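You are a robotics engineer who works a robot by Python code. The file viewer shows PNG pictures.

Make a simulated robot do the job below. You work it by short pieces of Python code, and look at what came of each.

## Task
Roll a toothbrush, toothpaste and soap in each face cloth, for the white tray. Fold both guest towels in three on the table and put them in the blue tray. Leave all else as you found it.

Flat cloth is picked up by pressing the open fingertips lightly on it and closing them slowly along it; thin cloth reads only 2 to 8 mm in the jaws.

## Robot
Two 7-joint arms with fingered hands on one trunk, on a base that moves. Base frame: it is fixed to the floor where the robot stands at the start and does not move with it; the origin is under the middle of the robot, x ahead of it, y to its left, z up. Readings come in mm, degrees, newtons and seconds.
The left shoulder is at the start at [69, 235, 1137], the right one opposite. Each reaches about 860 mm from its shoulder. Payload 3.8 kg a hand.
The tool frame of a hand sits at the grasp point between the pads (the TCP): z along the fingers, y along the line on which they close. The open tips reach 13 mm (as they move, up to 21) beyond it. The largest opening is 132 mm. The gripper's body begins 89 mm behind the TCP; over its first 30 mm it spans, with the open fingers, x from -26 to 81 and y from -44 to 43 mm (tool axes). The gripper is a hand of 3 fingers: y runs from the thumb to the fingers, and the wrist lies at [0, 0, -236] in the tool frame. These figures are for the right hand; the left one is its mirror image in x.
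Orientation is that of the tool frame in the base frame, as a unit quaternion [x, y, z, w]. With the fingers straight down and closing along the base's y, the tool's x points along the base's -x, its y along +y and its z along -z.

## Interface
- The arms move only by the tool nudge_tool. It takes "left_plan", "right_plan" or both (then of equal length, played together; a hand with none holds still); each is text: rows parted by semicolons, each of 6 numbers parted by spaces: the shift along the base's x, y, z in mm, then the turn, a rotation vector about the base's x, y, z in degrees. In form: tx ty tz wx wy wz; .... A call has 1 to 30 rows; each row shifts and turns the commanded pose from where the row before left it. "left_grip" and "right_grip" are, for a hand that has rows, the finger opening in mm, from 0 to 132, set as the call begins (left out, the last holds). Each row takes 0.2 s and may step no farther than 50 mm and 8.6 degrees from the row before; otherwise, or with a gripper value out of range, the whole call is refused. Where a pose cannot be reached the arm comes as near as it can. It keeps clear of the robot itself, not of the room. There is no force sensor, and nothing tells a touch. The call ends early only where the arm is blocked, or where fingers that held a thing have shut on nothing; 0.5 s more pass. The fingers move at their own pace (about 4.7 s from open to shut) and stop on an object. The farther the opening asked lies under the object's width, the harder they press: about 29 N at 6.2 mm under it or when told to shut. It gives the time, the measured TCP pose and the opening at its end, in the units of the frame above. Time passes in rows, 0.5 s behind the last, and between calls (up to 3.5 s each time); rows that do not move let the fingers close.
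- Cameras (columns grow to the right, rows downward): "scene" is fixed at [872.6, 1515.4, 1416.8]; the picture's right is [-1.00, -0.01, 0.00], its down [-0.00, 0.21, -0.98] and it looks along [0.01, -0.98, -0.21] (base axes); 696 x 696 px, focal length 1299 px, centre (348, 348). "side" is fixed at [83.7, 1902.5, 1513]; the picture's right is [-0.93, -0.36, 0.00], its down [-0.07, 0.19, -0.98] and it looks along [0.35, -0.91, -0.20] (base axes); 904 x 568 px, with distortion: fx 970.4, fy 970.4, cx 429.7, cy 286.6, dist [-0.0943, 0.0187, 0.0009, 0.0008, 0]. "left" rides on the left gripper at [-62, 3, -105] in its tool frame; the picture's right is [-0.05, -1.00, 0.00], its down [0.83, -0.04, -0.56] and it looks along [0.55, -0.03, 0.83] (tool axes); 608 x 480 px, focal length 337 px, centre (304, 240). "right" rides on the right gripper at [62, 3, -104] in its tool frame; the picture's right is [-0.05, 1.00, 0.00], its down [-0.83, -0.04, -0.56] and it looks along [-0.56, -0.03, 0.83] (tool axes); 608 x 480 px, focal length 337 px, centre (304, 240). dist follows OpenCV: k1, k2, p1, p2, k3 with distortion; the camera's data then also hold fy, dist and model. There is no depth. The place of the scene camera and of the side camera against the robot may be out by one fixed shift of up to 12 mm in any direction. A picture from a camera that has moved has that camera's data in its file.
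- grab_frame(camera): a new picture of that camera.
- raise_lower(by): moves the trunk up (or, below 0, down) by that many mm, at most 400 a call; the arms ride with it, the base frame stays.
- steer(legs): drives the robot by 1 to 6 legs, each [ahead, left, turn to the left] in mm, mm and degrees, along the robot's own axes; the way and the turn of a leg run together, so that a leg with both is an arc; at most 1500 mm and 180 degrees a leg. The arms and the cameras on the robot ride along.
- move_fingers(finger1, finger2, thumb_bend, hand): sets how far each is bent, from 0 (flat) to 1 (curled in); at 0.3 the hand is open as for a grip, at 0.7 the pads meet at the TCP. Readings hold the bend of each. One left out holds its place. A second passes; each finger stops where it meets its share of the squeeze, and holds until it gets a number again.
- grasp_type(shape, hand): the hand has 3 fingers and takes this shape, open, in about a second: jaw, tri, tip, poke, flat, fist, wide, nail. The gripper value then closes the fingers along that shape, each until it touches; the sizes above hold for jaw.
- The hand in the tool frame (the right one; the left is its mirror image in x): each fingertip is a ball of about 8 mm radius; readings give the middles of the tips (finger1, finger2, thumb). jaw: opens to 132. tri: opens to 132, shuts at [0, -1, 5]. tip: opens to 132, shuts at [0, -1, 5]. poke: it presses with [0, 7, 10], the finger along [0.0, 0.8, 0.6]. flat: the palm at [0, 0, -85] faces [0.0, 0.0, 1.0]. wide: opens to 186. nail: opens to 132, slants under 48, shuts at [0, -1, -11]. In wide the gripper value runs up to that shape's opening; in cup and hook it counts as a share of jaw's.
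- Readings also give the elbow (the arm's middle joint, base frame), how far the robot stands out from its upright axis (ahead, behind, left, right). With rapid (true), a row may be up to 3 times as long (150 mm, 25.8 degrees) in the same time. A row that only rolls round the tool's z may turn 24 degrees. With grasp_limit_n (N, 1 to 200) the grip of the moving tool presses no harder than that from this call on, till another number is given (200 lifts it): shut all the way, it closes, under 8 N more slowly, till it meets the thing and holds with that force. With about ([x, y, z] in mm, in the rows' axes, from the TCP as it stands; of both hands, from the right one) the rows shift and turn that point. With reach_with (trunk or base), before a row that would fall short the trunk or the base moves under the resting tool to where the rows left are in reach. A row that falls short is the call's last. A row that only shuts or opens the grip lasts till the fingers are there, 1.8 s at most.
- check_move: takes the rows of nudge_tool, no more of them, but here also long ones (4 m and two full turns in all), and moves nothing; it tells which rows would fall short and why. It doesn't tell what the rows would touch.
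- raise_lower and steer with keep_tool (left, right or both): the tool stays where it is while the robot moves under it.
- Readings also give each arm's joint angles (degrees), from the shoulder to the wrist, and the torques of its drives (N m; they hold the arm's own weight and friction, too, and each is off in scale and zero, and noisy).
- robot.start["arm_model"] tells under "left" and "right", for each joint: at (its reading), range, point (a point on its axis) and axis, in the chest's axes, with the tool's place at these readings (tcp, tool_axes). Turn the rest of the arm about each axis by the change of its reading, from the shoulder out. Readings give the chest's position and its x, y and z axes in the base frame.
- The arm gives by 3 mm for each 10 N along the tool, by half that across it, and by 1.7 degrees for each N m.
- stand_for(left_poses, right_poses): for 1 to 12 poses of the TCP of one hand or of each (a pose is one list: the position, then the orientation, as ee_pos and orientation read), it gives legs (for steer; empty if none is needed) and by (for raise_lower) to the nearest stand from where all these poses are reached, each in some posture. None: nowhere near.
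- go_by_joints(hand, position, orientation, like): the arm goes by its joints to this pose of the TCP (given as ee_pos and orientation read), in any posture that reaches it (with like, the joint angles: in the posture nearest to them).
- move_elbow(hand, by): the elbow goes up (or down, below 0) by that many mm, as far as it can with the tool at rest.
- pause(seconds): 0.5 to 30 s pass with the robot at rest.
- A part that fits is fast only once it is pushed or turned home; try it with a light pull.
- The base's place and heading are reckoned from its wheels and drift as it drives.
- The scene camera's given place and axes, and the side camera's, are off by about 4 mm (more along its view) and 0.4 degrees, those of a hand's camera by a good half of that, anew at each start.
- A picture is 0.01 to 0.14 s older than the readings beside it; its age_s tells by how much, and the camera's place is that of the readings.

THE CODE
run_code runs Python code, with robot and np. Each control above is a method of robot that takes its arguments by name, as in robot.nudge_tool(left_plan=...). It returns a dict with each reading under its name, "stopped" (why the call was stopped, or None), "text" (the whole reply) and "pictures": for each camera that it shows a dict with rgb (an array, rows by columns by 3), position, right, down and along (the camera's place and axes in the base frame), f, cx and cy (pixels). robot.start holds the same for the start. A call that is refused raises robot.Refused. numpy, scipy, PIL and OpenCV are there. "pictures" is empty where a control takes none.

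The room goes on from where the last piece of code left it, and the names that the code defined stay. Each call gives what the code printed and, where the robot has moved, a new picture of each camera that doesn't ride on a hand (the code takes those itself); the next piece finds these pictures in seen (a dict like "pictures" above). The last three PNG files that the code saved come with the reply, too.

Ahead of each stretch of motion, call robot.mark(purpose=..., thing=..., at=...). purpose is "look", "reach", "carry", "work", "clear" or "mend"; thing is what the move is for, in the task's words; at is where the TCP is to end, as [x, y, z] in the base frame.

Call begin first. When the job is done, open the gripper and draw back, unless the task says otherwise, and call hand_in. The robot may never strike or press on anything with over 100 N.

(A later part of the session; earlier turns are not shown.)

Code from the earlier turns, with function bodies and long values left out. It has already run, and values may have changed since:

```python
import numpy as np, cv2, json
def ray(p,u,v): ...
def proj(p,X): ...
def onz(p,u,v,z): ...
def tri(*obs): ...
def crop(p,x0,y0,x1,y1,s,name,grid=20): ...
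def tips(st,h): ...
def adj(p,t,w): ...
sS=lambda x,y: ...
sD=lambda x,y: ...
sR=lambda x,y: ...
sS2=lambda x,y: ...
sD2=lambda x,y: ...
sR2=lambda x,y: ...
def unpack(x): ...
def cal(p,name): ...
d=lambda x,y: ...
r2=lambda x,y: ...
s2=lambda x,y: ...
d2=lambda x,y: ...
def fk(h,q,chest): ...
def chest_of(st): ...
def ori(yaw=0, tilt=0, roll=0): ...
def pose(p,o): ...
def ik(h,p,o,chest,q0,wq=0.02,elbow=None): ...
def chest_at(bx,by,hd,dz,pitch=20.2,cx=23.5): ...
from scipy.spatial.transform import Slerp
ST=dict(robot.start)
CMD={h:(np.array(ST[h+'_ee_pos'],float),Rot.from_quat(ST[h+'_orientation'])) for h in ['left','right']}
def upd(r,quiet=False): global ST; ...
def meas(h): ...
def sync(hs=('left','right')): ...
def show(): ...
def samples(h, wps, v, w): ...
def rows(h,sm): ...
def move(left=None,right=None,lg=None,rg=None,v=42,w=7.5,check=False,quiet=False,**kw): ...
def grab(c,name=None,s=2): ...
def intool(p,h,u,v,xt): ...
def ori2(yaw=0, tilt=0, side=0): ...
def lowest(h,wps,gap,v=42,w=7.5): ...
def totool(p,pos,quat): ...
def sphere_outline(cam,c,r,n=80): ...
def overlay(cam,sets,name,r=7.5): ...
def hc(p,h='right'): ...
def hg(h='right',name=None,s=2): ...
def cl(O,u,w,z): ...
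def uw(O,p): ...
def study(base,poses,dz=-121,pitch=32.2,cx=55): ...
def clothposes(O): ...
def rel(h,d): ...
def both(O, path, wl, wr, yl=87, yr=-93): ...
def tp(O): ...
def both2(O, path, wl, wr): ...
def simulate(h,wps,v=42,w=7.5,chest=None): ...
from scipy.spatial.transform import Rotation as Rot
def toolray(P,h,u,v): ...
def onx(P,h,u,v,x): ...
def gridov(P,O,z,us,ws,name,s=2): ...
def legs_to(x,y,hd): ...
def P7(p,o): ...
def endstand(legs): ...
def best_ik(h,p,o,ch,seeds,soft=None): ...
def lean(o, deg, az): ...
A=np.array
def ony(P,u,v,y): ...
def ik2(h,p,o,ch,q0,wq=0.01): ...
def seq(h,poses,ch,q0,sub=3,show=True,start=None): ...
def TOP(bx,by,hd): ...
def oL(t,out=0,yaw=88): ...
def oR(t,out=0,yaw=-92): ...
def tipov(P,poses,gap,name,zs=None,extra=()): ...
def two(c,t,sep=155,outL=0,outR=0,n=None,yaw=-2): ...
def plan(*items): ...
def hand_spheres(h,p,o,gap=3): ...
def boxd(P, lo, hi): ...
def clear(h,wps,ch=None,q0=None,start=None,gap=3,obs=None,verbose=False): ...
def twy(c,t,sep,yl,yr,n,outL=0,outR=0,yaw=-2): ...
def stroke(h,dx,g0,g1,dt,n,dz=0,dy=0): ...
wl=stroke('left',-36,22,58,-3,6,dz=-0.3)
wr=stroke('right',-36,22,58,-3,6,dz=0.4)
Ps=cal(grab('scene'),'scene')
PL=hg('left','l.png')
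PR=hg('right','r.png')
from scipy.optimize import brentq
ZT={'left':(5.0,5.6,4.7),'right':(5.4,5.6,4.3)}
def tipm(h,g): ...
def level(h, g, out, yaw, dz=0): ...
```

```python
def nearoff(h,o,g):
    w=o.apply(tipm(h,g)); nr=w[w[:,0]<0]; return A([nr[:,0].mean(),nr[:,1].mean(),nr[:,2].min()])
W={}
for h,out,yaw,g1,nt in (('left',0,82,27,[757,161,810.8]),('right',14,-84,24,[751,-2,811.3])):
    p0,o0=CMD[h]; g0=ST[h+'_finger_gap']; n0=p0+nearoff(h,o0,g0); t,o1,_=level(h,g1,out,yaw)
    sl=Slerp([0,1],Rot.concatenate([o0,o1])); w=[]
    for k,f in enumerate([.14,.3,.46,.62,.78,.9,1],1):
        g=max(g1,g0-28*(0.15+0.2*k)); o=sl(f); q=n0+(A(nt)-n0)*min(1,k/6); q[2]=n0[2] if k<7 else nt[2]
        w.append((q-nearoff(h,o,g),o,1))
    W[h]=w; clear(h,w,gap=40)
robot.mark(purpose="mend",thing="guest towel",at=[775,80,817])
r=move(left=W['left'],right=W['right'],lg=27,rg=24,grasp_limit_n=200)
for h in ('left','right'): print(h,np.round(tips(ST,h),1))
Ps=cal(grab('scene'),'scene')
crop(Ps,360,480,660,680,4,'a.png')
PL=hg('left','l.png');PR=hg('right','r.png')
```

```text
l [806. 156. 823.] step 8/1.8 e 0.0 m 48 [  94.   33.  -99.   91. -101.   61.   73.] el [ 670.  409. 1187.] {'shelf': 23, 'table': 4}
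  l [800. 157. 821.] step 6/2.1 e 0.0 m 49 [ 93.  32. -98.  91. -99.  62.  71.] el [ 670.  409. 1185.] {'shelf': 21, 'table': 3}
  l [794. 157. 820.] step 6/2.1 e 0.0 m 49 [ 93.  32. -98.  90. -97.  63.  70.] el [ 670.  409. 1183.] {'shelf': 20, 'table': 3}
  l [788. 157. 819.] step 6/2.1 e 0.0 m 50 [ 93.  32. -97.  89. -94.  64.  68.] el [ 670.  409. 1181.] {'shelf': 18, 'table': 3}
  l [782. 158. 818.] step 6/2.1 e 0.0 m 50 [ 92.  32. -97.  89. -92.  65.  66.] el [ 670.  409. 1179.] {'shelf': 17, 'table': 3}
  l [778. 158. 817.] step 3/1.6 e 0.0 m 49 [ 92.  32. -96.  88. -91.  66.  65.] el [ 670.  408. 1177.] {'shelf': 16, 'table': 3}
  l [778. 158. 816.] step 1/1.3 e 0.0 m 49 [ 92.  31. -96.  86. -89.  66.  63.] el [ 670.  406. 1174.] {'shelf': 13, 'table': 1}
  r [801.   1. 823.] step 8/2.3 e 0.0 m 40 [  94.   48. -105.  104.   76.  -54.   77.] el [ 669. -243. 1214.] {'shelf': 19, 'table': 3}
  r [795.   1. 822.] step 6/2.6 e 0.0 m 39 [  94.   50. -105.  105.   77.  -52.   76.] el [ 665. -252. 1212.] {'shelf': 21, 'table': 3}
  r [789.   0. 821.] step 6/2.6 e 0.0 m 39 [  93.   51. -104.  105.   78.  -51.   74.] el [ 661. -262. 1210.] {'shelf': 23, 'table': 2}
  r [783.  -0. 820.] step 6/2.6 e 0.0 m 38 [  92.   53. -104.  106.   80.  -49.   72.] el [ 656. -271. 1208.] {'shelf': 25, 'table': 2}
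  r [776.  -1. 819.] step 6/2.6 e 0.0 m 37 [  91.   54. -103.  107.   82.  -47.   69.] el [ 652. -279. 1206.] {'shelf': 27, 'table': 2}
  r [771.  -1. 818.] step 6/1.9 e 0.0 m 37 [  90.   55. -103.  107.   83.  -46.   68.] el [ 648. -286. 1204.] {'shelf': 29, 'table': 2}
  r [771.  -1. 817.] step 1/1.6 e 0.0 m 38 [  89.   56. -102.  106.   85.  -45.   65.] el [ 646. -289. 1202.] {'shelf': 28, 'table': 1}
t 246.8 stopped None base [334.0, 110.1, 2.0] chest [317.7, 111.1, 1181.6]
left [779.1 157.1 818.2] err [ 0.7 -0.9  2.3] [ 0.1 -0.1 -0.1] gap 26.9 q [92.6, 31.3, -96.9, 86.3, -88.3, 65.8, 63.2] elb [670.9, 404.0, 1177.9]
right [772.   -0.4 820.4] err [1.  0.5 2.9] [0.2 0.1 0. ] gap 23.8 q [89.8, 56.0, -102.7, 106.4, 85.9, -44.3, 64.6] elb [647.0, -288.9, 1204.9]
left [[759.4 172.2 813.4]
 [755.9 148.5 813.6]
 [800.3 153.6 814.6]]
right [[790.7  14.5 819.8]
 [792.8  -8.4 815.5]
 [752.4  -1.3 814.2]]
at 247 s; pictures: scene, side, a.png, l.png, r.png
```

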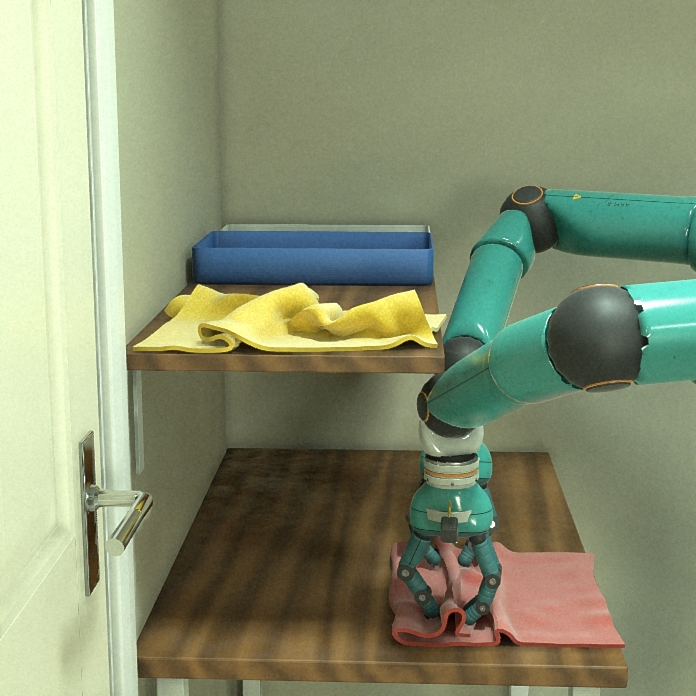

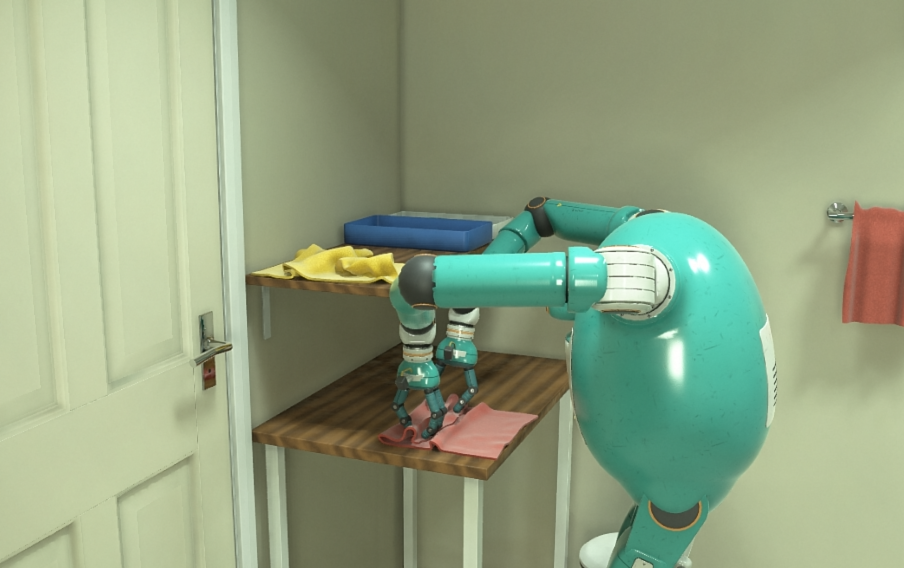

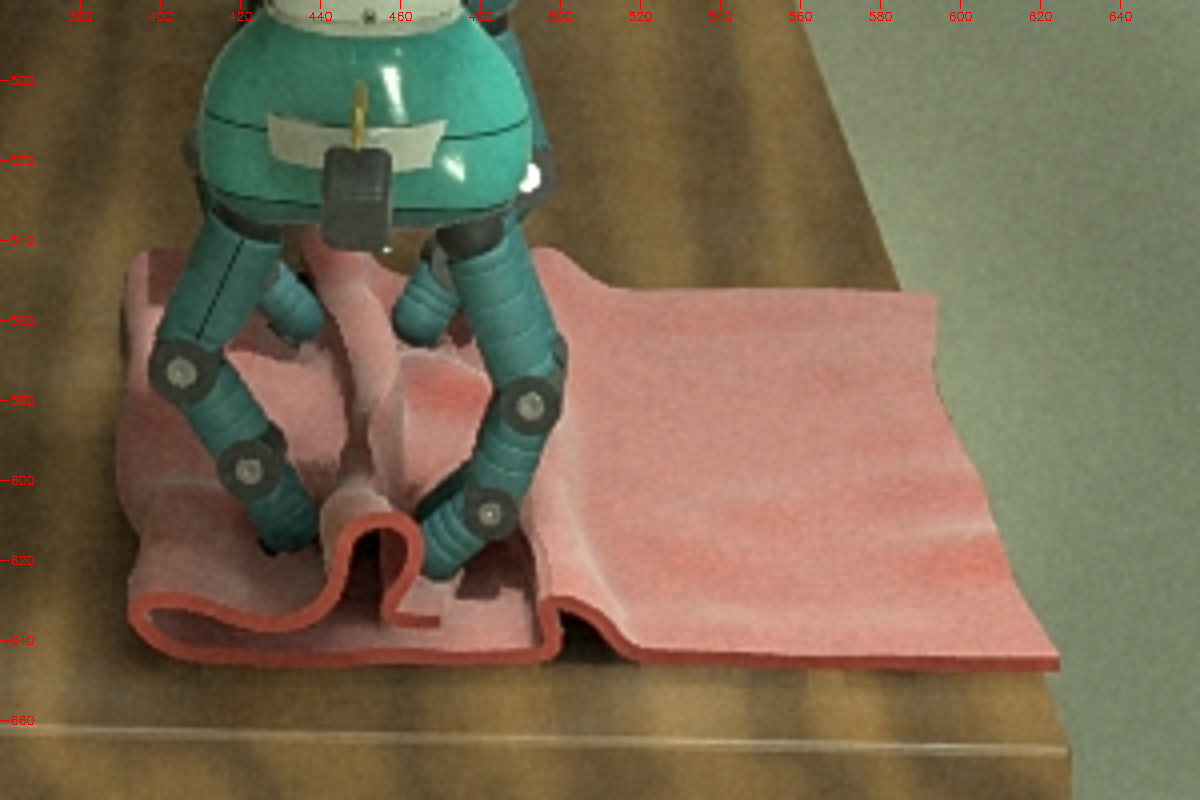

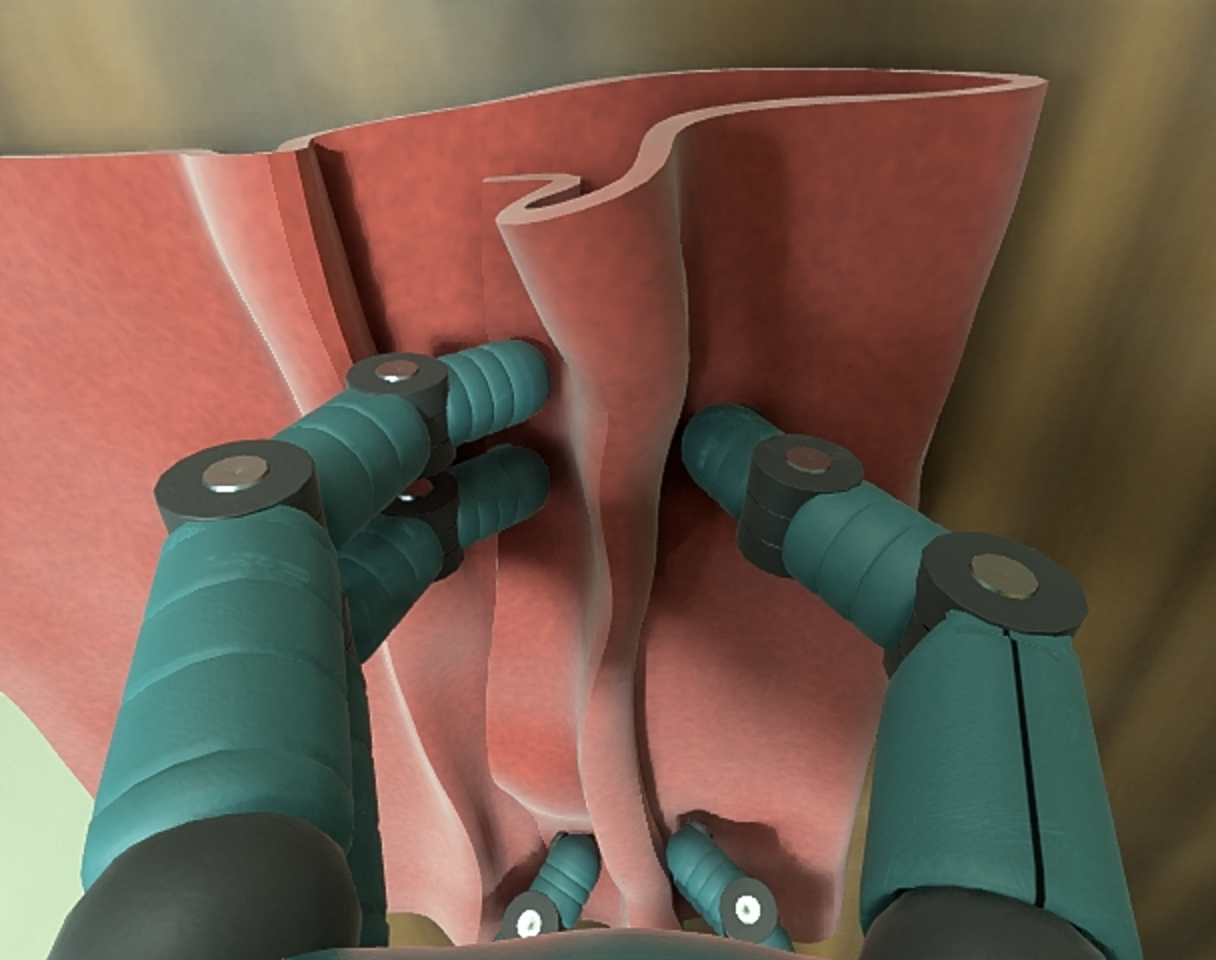

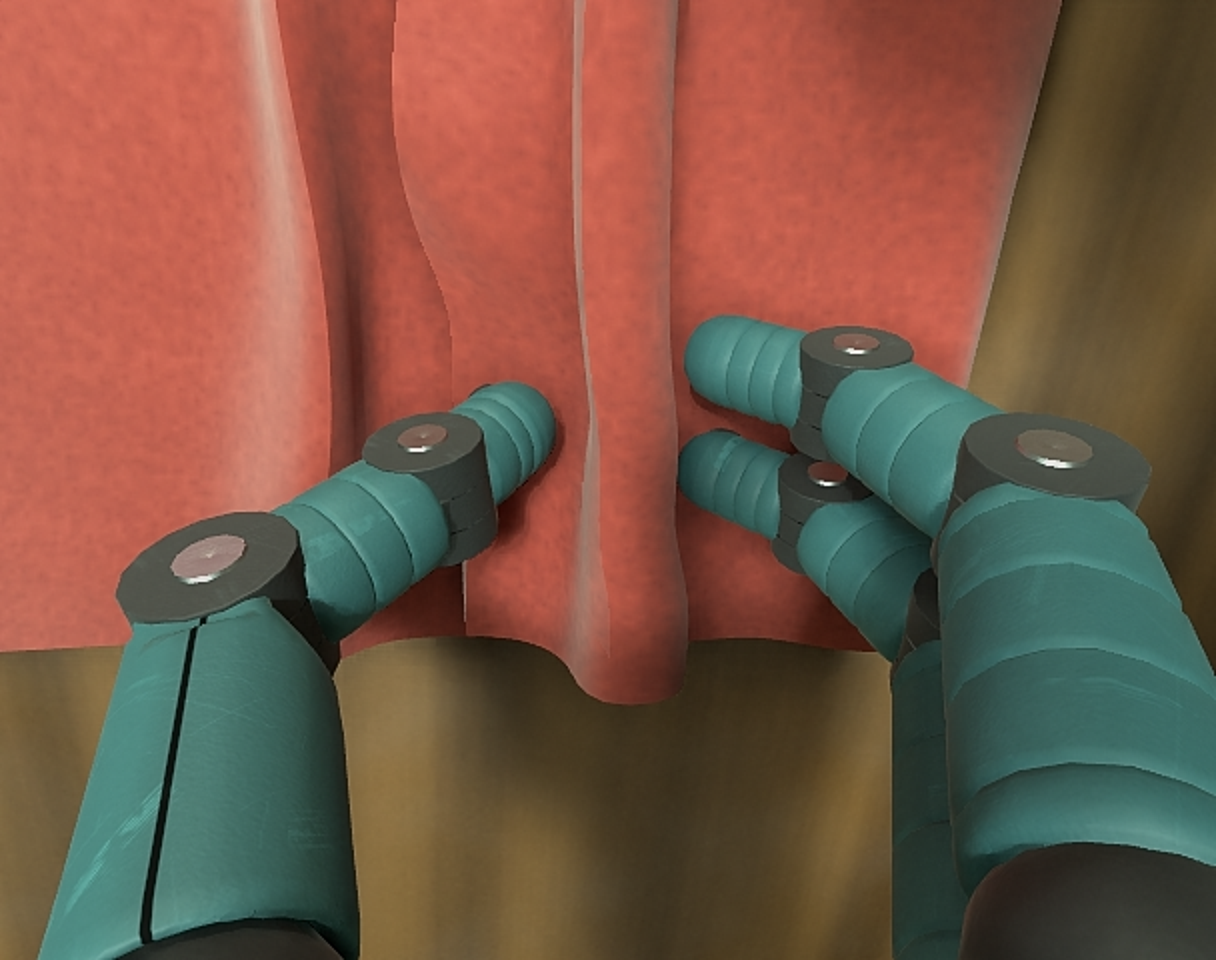

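```python
W={}
for h,dt in (('left',-1.8),('right',-2.6)):
    p0,o0=CMD[h]
    W[h]=[(p0+[-1,0,0],lean(o0,dt*.85,178),1),(p0+[-1,0,0],lean(o0,dt*.9,178),1),(p0+[-1,0,0],lean(o0,dt*.9,178),1),(p0+[-1,0,0],lean(o0,dt*(.8 if h=='left' else 1),178),1)]
    clear(h,W[h][-2:],gap=40)
robot.mark(purpose="mend",thing="guest towel",at=[774,80,817])
r=move(left=W['left'],right=W['right'],lg=54,rg=51)
for h in ('left','right'): print(h,np.round(tips(ST,h),1))
Ps=cal(grab('scene'),'scene')
crop(Ps,360,480,660,680,4,'a.png')
PL=hg('left','l.png');PR=hg('right','r.png')
```

```text
l [777. 158. 816.] step 1/1.6 e 0.0 m 48 [ 92.  31. -96.  85. -87.  67.  61.] el [ 671.  403. 1175.] {'shelf': 10, 'table': 1}
  l [777. 158. 816.] step 0/0.2 e 0.0 m 49 [ 92.  31. -97.  85. -87.  66.  62.] el [ 671.  404. 1175.] {'shelf': 10, 'table': 1}
  r [770.  -1. 817.] step 1/2.3 e 0.0 m 39 [  89.   55. -102.  105.   90.  -45.   61.] el [ 648. -287. 1201.] {'shelf': 22, 'table': 2}
  r [770.  -1. 817.] step 0/0.3 e 0.0 m 40 [  89.   55. -102.  104.   90.  -46.   61.] el [ 648. -287. 1201.] {'shelf': 21, 'table': 2}
t 248.1 stopped None base [334.0, 110.1, 2.0] chest [318.3, 111.2, 1181.4]
left [777.3 157.7 815.9] err [-0.1 -0.3 -0. ] [ 0.   0.2 -0.2] gap 27.5 q [92.1, 31.0, -96.4, 85.0, -86.6, 66.6, 61.4] elb [671.1, 404.0, 1174.9]
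right [770.1   0.  818. ] err [0.1 0.9 0.5] [ 0.2 -0.3  0.1] gap 28.2 q [89.3, 55.6, -102.1, 104.8, 89.7, -45.3, 61.4] elb [648.0, -287.0, 1200.9]
left [[761.2 172.2 814.5]
 [758.2 148.7 814. ]
 [785.4 156.5 818.1]]
right [[780.2  13.4 820.8]
 [786.5  -9.9 815. ]
 [759.1  -2.1 818.8]]
at 249 s; pictures: scene, side, a.png, l.png, r.png
```

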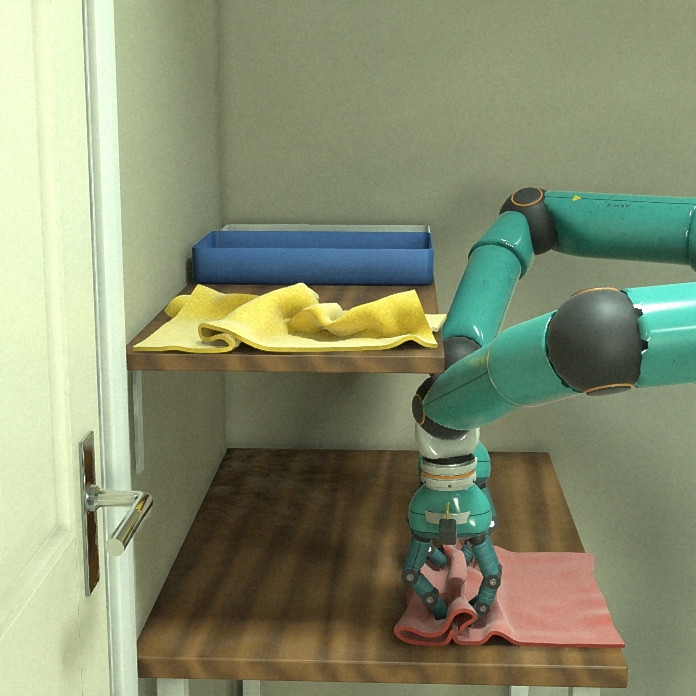

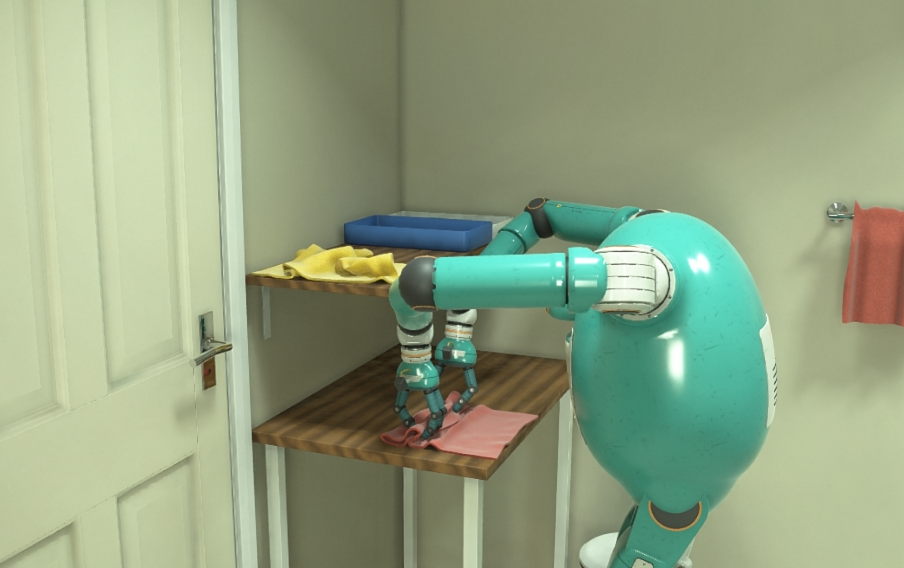

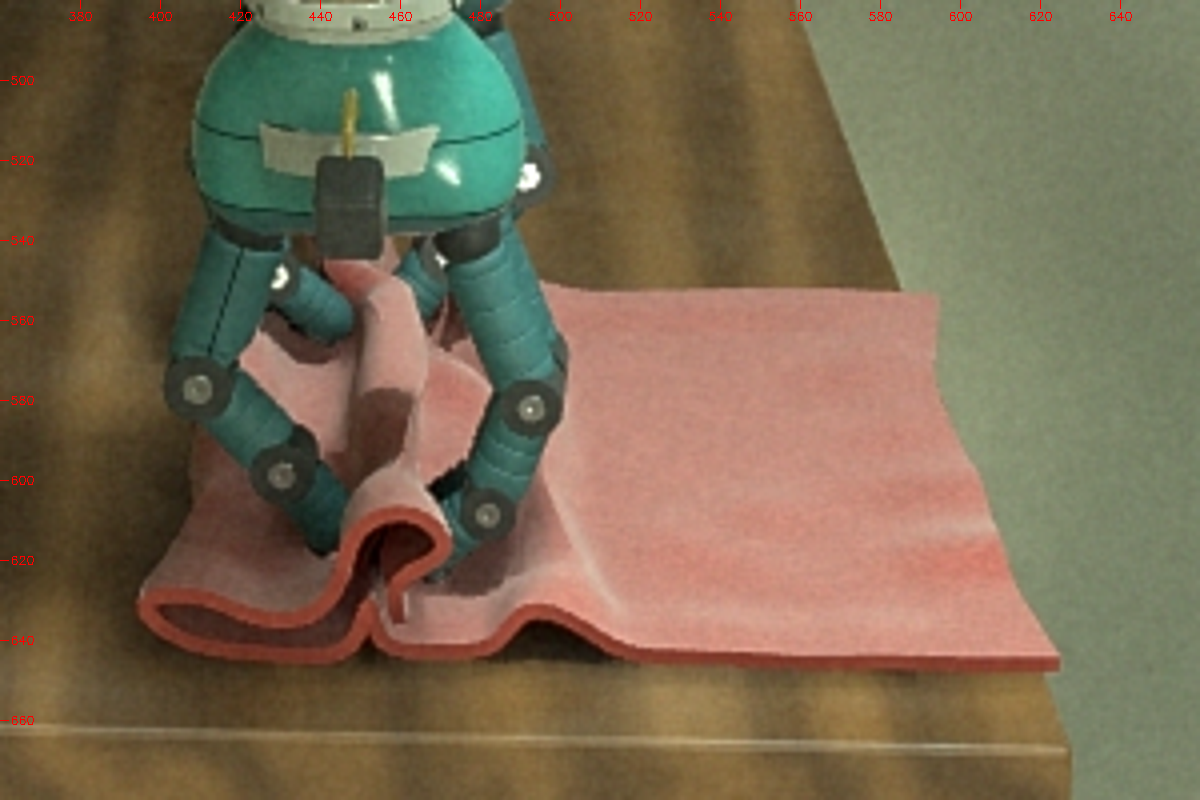

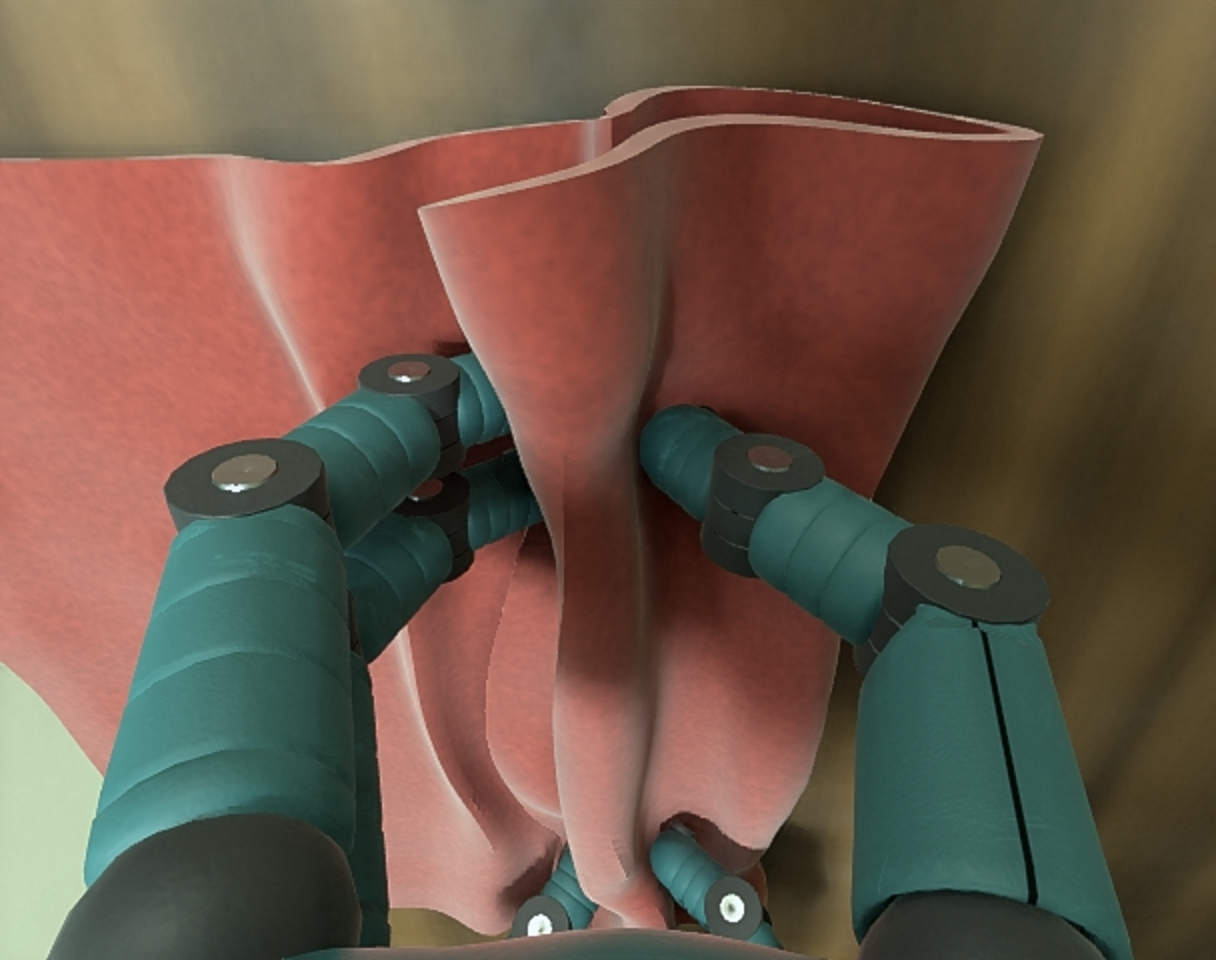

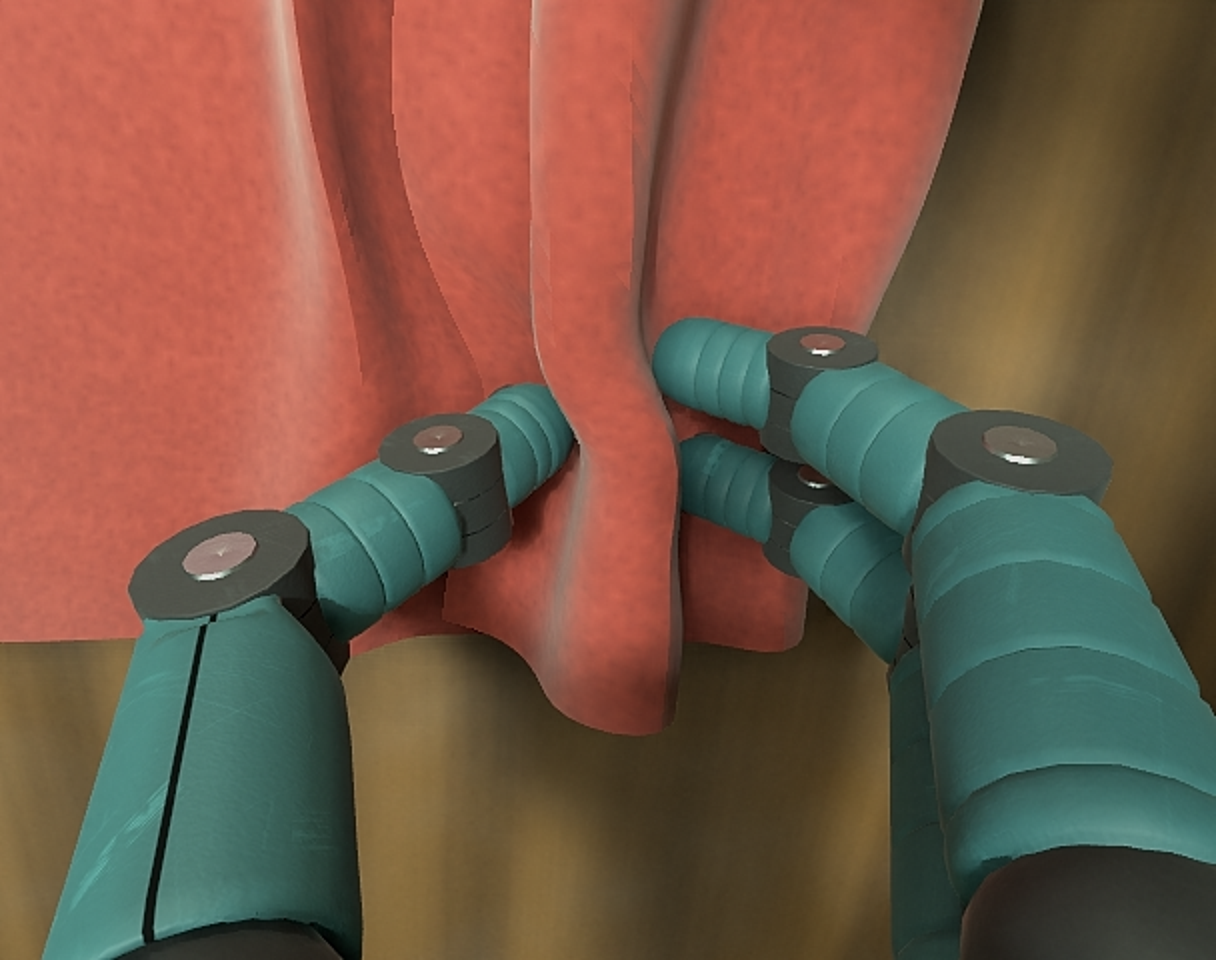

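```python
pl,ol=CMD['left'];pr,orr=CMD['right']
WL=[(pl+[0,0,4],ol,1),(pl+[-1,0,9],lean(ol,3,178),1),(A([780,160,845]),oL(8,10,84),2),(A([795,163,866]),oL(8,26,88),2)]
WR=[(pr+[0,0,4],orr,1),(pr+[-1,0,9],lean(orr,3,178),1),(A([772,0,845]),oR(9,20,-88),2),(A([785,0,866]),oR(13,30,-92),2)]
ql=clear('left',WL,gap=54);qr=clear('right',WR,gap=54)
for h,out,yaw,nt,q,W_ in (('left',28,88,[800,163,816],ql,WL),('right',32,-92,[790,0,816],qr,WR)):
    t,o,n=level(h,42,out,yaw,dz=-3); p=A(nt)-n; print(h,t,p)
    clear(h,[(p+[0,0,25],o,3),(p,o,3)],q0=q,start=W_[-1][:2],gap=42)
```

```text
l [777. 158. 820.] step 4/0.0 e 0.0 m 48 [ 92.  31. -96.  86. -87.  67.  62.] el [ 671.  405. 1178.] {'shelf': 8, 'table': 4}
  l [776. 158. 825.] step 5/3.0 e 0.0 m 50 [ 93.  33. -97.  90. -90.  65.  66.] el [ 671.  410. 1185.] {'shelf': 13, 'table': 11}
  l [780. 160. 845.] step 10/6.4 e 0.0 m 42 [  92.   42.  -95.  102. -100.   55.   73.] el [ 657.  461. 1193.] {'shelf': 17, 'table': 17}
  l [795. 163. 866.] step 13/8.2 e 0.0 m 42 [ 85.  51. -89. 102. -91.  44.  61.] el [ 631.  515. 1177.] {'shelf': 13, 'table': 33}
  r [770.  -1. 821.] step 4/0.0 e 0.0 m 39 [  90.   56. -102.  105.   90.  -46.   61.] el [ 648. -288. 1204.] {'shelf': 19, 'table': 6}
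  r [769.  -1. 826.] step 5/3.0 e 0.0 m 36 [  90.   57. -102.  108.   85.  -45.   66.] el [ 645. -292. 1208.] {'shelf': 27, 'table': 9}
  r [772.   0. 845.] step 9/3.8 e 0.0 m 31 [  89.   62. -101.  113.   81.  -39.   70.] el [ 629. -316. 1213.] {'shelf': 30, 'table': 17}
  r [785.   0. 866.] step 12/5.4 e 0.0 m 31 [ 86.  68. -98. 113.  86. -30.  63.] el [ 607. -343. 1210.] {'shelf': 29, 'table': 35}
left -9.611725483861527 [829.4 164.6 821.6]
  l [829. 165. 847.] step 13/5.9 e 0.0 m 53 [ 80.  40. -81.  72. -66.  62.  37.] el [ 649.  466. 1134.] {'shelf': 7, 'table': 29}
  l [829. 165. 822.] step 8/0.0 e 0.0 m 54 [ 78.  38. -81.  70. -67.  61.  35.] el [ 648.  460. 1120.] {'shelf': 33, 'table': 4}
right 5.405390285276609 [819.1  -3.1 821.9]
  r [819.  -3. 847.] step 13/2.6 e 0.0 m 47 [ 79.  62. -90.  97. 109. -38.  40.] el [ 619. -329. 1175.] {'shelf': 8, 'table': 30}
  r [819.  -3. 822.] step 8/0.0 e 0.0 m 49 [ 77.  60. -91.  95. 109. -36.  38.] el [ 622. -324. 1160.] {'shelf': 15, 'table': 5}
at 249 s; pictures: none, as the robot has not moved
```

```python
robot.mark(purpose="mend",thing="guest towel",at=[790,82,866])
r=move(left=WL,right=WR,lg=46,rg=46)
for h in ('left','right'): print(h,np.round(tips(ST,h),1))
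Ps=cal(grab('scene'),'scene')
crop(Ps,360,480,660,680,4,'a.png')
PL=hg('left','l.png');PR=hg('right','r.png')
```

```text
t 250.6 stopped None base [334.0, 110.1, 2.0] chest [317.5, 111.1, 1181.9]
left [794.9 163.  866. ] err [-0.1  0.   0. ] [ 0.2 -0.1  0.2] gap 46.4 q [85.1, 50.8, -89.2, 101.7, -90.9, 43.2, 61.3] elb [630.9, 513.9, 1179.0]
right [785.4   0.5 867.2] err [0.4 0.5 1.2] [0.2 0.2 0.2] gap 46.2 q [86.1, 67.6, -98.8, 112.7, 87.4, -29.2, 61.8] elb [607.0, -341.9, 1213.2]
left [[765.6 172.4 851.7]
 [763.4 150.2 862. ]
 [826.8 160.4 867.9]]
right [[815.6  11.2 875.5]
 [817.1  -8.3 863.3]
 [754.3   3.7 857.1]]
at 251 s; pictures: scene, side, a.png, l.png, r.png
```

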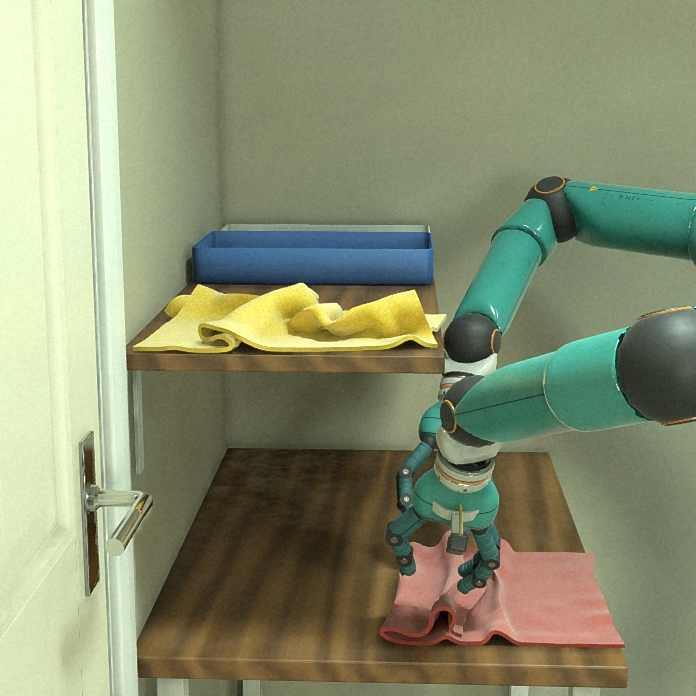

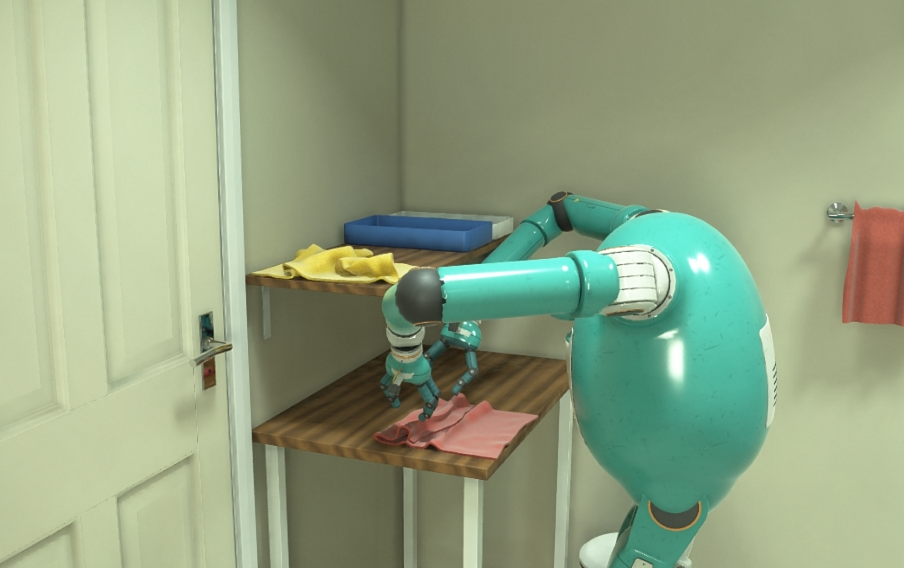

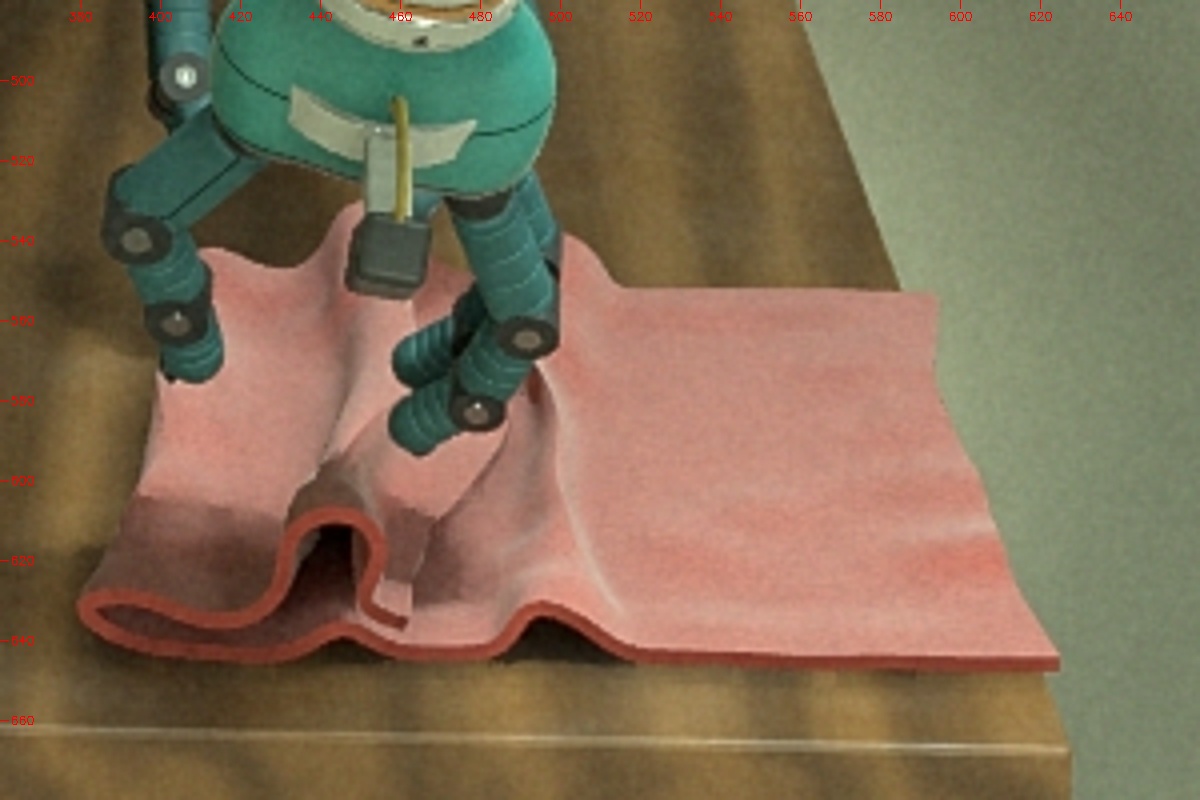

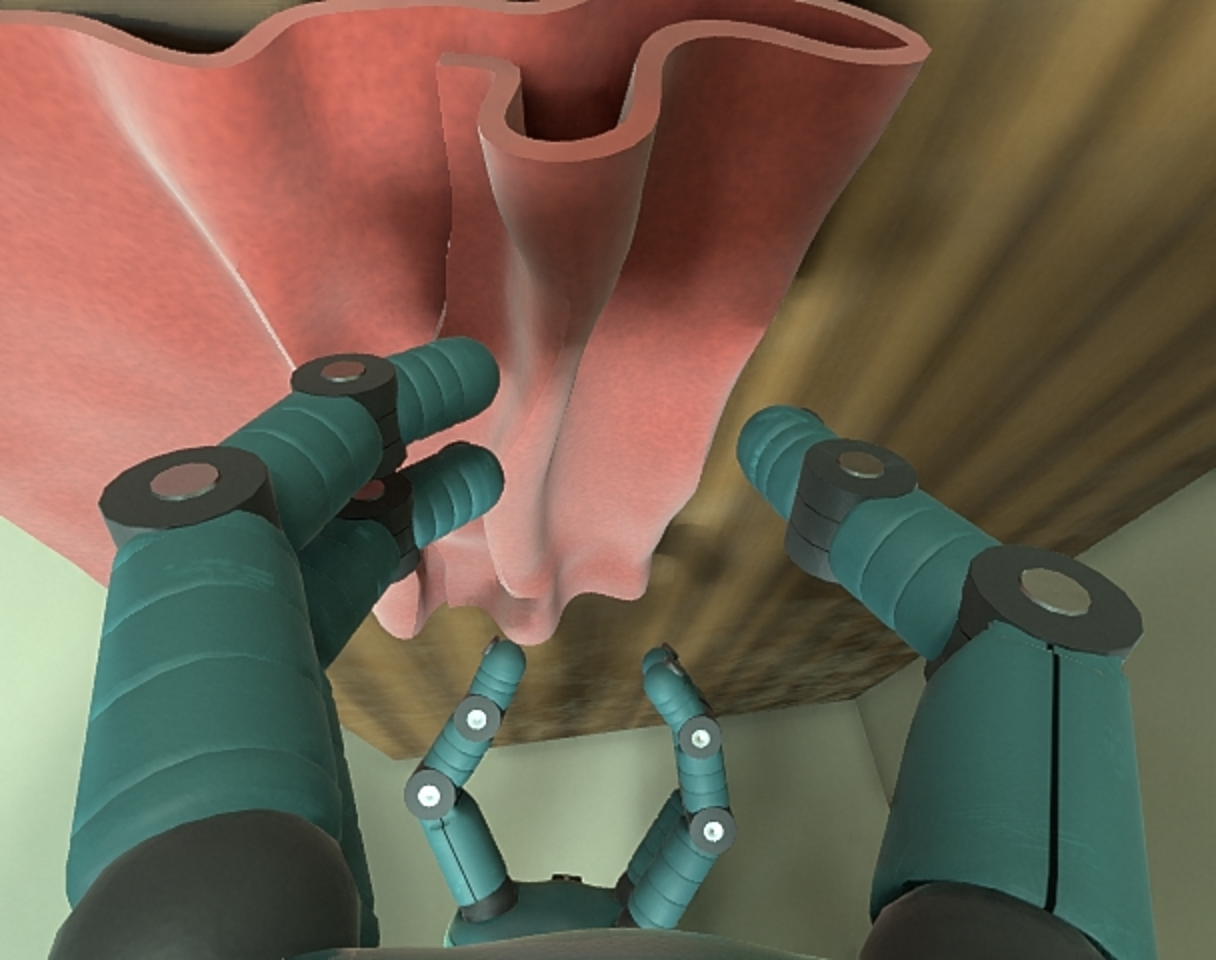

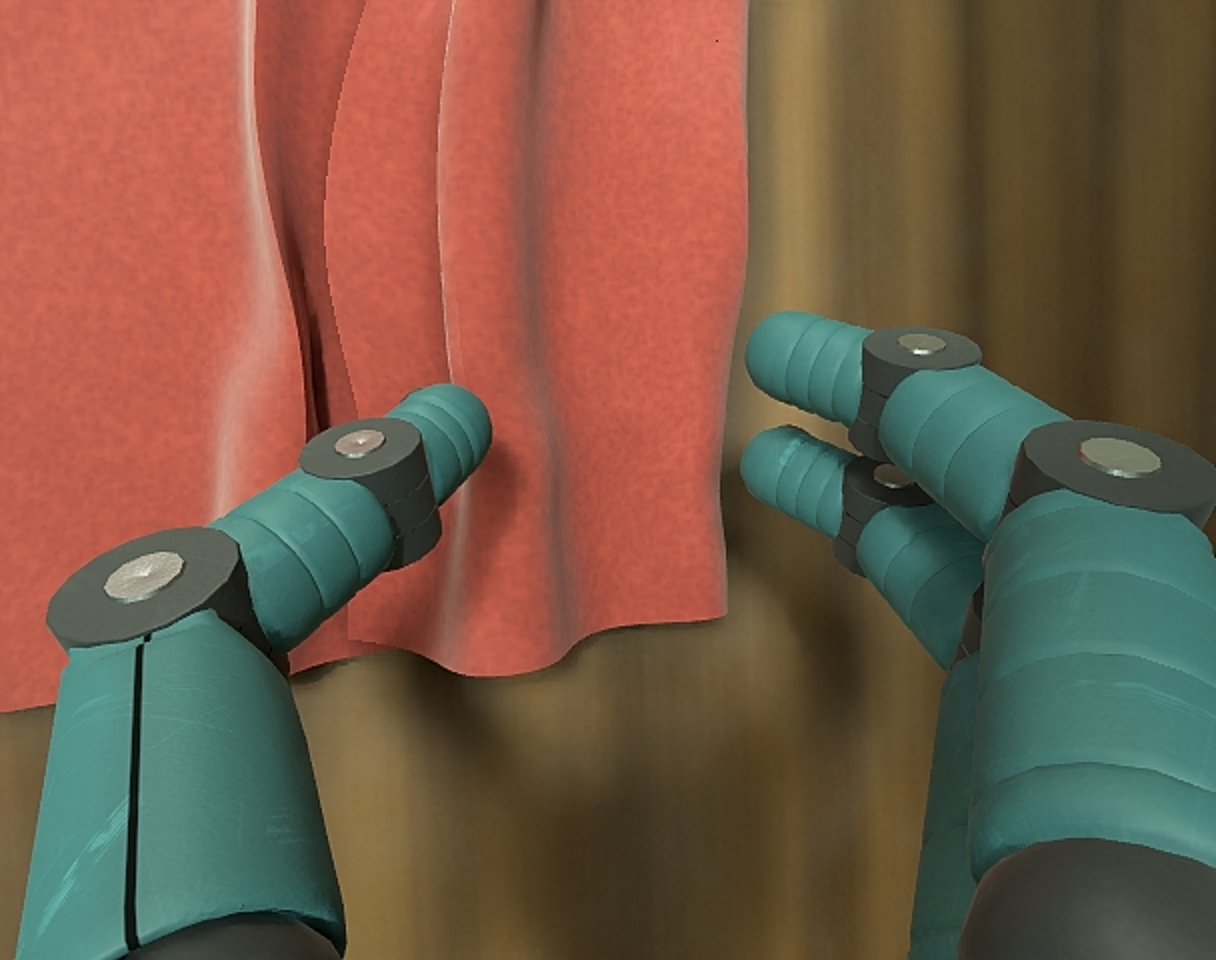

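```python
print('apex L',[np.round(onz(PL,*uv,813)) for uv in [(465,25),(440,68),(410,113),(385,160),(366,195),(349,246),(326,278),(323,297)]],np.round(ony(Ps,379,632,213)))
print('apex R',[np.round(onz(PR,*uv,813)) for uv in [(374,3),(374,125),(365,190),(360,245),(363,307)]])
print('ruck far base L',[np.round(onz(PL,*uv,812)) for uv in [(335,25),(320,95),(290,180),(275,240),(277,285)]])
print('ruck far base R',[np.round(onz(PR,*uv,812)) for uv in [(272,3),(268,120),(277,230),(287,320)]])
print('side edges',[np.round(onz(PR,*uv,808)) for uv in [(363,307),(305,313),(175,319),(5,355)]], [np.round(onz(PL,*uv,805)) for uv in [(5,8),(160,3)]])
```

```text
apex L [array([860., 206., 813.]), array([856., 189., 813.]), array([850., 168., 813.]), array([845., 138., 813.]), array([840., 108., 813.]), array([838.,  44., 813.]), array([824., -13., 813.]), array([825., -62., 813.])] [863. 213. 814.]
apex R [array([838., 110., 813.]), array([834.,  47., 813.]), array([827.,  13., 813.]), array([822., -17., 813.]), array([822., -51., 813.])]
ruck far base L [array([811., 208., 812.]), array([807., 180., 812.]), array([794., 127., 812.]), array([782.,  64., 812.]), array([779., -18., 812.])]
ruck far base R [array([784., 108., 812.]), array([778.,  51., 812.]), array([778.,  -5., 812.]), array([780., -53., 812.])]
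side edges [array([823., -52., 808.]), array([790., -52., 808.]), array([723., -46., 808.]), array([646., -54., 808.])] [array([705., 215., 805.]), array([753., 214., 805.])]
at 251 s; pictures: none, as the robot has not moved
```

```python
tl,ol,n=level('left',33,28,92,dz=-3.3); pl=A([815,164,813.3])-n
tr,orr,n=level('right',33,32,-96,dz=-3.3); pr=A([790,-2,814.0])-n
print(tl,pl,tr,pr)
WL=[(A([828,165,860]),oL(3,28,90),2),(pl+[0,0,18],oL(tl+4,28,92),2),(pl,ol,2)]
WR=[(A([808,-2,858]),oR(11,32,-94),2),(pr+[0,0,18],oR(tr+3,32,-96),2),(pr,orr,2)]
ql=clear('left',WL,gap=33);qr=clear('right',WR,gap=33)
AL=[(A([822,165,862]),oL(4,28,90),2),(A([785,165,910]),oL(10,26,88),2),(A([745,165,950]),oL(10,24,88),2),(A([728,165,968]),oL(10,24,88),1)]
AR=[(A([803,-2,862]),oR(12,32,-94),2),(A([772,-2,910]),oR(14,30,-92),2),(A([738,-2,950]),oR(12,28,-92),2),(A([722,-2,968]),oR(10,28,-92),1)]
ql=clear('left',AL,q0=ql,start=(pl,ol));qr=clear('right',AR,q0=qr,start=(pr,orr))
```

```text
-9.538692723833174 [839.9 167.2 818.6] 8.034546954395644 [814.3  -6.5 819.7]
  l [828. 165. 860.] step 17/3.2 e 0.0 m 56 [ 82.  47. -84.  88. -77.  49.  48.] el [ 637.  498. 1158.] {'shelf': 6, 'table': 40}
  l [840. 167. 837.] step 13/4.8 e 0.0 m 57 [ 80.  40. -82.  73. -68.  58.  40.] el [ 647.  468. 1133.] {'shelf': 22, 'table': 20}
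  l [840. 167. 819.] step 9/2.0 e 0.0 m 53 [ 79.  36. -81.  65. -65.  62.  36.] el [ 650.  451. 1119.] {'shelf': 43, 'table': 1}
  r [808.  -2. 858.] step 12/2.0 e 0.0 m 39 [ 83.  65. -95. 105. 100. -31.  50.] el [ 612. -338. 1195.] {'shelf': 18, 'table': 41}
  r [814.  -6. 838.] step 11/1.0 e 0.0 m 42 [ 80.  64. -95. 102. 101. -30.  49.] el [ 614. -335. 1182.] {'shelf': 22, 'table': 21}
  r [814.  -6. 820.] step 9/1.5 e 0.0 m 46 [ 78.  62. -94.  98. 105. -32.  44.] el [ 618. -329. 1167.] {'shelf': 30, 'table': 2}
  l [822. 165. 862.] step 23/7.3 e 0.0 m 53 [ 81.  48. -84.  91. -80.  48.  50.] el [ 634.  504. 1157.] {'shelf': 10, 'table': 22}
  l [785. 165. 910.] step 30/3.7 e 0.0 m 36 [ 86.  55. -85. 108. -93.  47.  65.] el [ 621.  529. 1196.] {'shelf': -5}
  l [745. 165. 950.] step 28/1.0 e 0.0 m 25 [ 91.  59. -83. 119. -94.  52.  75.] el [ 613.  539. 1226.] {'shelf': 32}
  l [728. 165. 968.] step 25/0.0 e 0.0 m 21 [ 93.  61. -82. 123. -93.  53.  78.] el [ 607.  544. 1237.] {}
  r [803.  -2. 862.] step 22/2.7 e 0.0 m 37 [ 83.  66. -95. 107.  96. -30.  53.] el [ 608. -342. 1199.] {'shelf': 21, 'table': 23}
  r [772.  -2. 910.] step 29/2.0 e 0.0 m 25 [ 88.  73. -95. 119.  86. -34.  66.] el [ 590. -357. 1233.] {'shelf': 15}
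  r [738.  -2. 950.] step 26/1.4 e 0.0 m 17 [ 94.  77. -94. 127.  88. -40.  71.] el [ 575. -365. 1259.] {'shelf': 40}
  r [722.  -2. 968.] step 24/2.0 e 0.0 m 14 [ 96.  79. -93. 130.  93. -42.  70.] el [ 567. -369. 1269.] {}
at 251 s; pictures: none, as the robot has not moved
```

```python
WL=[(A([822,165,860]),oL(7,28,90),1),(A([837,166,843]),oL(-1,28,92),1),(pl,ol,2)]
WR=[(A([806,-3,860]),oR(12,32,-94),1),(pr+[0,0,22],oR(tr+3,32,-96),1),(pr,orr,2)]
ql=clear('left',WL,gap=33);qr=clear('right',WR,gap=33)
robot.mark(purpose="reach",thing="guest towel",at=[827,80,819])
r=move(left=WL,right=WR,lg=33,rg=33)
for h in ('left','right'): print(h,np.round(tips(ST,h),1))
Ps=cal(grab('scene'),'scene')
crop(Ps,330,480,530,680,6,'a.png')
PL=hg('left','l.png');PR=hg('right','r.png')
```

```text
l [822. 165. 860.] step 28/3.3 e 0.0 m 51 [ 82.  49. -86.  93. -84.  44.  53.] el [ 633.  508. 1163.] {'shelf': 13, 'table': 38}
  l [837. 166. 843.] step 23/9.1 e 0.0 m 62 [ 80.  43. -83.  80. -73.  53.  44.] el [ 642.  482. 1141.] {'shelf': 27, 'table': 25}
  l [840. 167. 819.] step 12/4.3 e 0.0 m 53 [ 78.  36. -81.  65. -66.  62.  36.] el [ 650.  451. 1118.] {'shelf': 39, 'table': 1}
  r [806.  -3. 860.] step 22/3.3 e 0.0 m 38 [ 83.  66. -96. 106.  97. -30.  52.] el [ 609. -340. 1198.] {'shelf': 22, 'table': 43}
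  r [814.  -6. 842.] step 20/2.6 e 0.0 m 42 [ 80.  64. -95. 102. 101. -30.  49.] el [ 613. -336. 1184.] {'shelf': 24, 'table': 25}
  r [814.  -6. 820.] step 11/1.5 e 0.0 m 46 [ 78.  62. -93.  98. 105. -32.  44.] el [ 618. -329. 1166.] {'shelf': 28, 'table': 2}
Traceback (most recent call last):
  File "code152", line 6, in <module>
    r=move(left=WL,right=WR,lg=33,rg=33)
  File "code9", line 45, in move
    r=robot.nudge_tool(**a,**kw)
Refused: row 2 steps farther than a row can; nothing moved
at 251 s; pictures: scene, side
```

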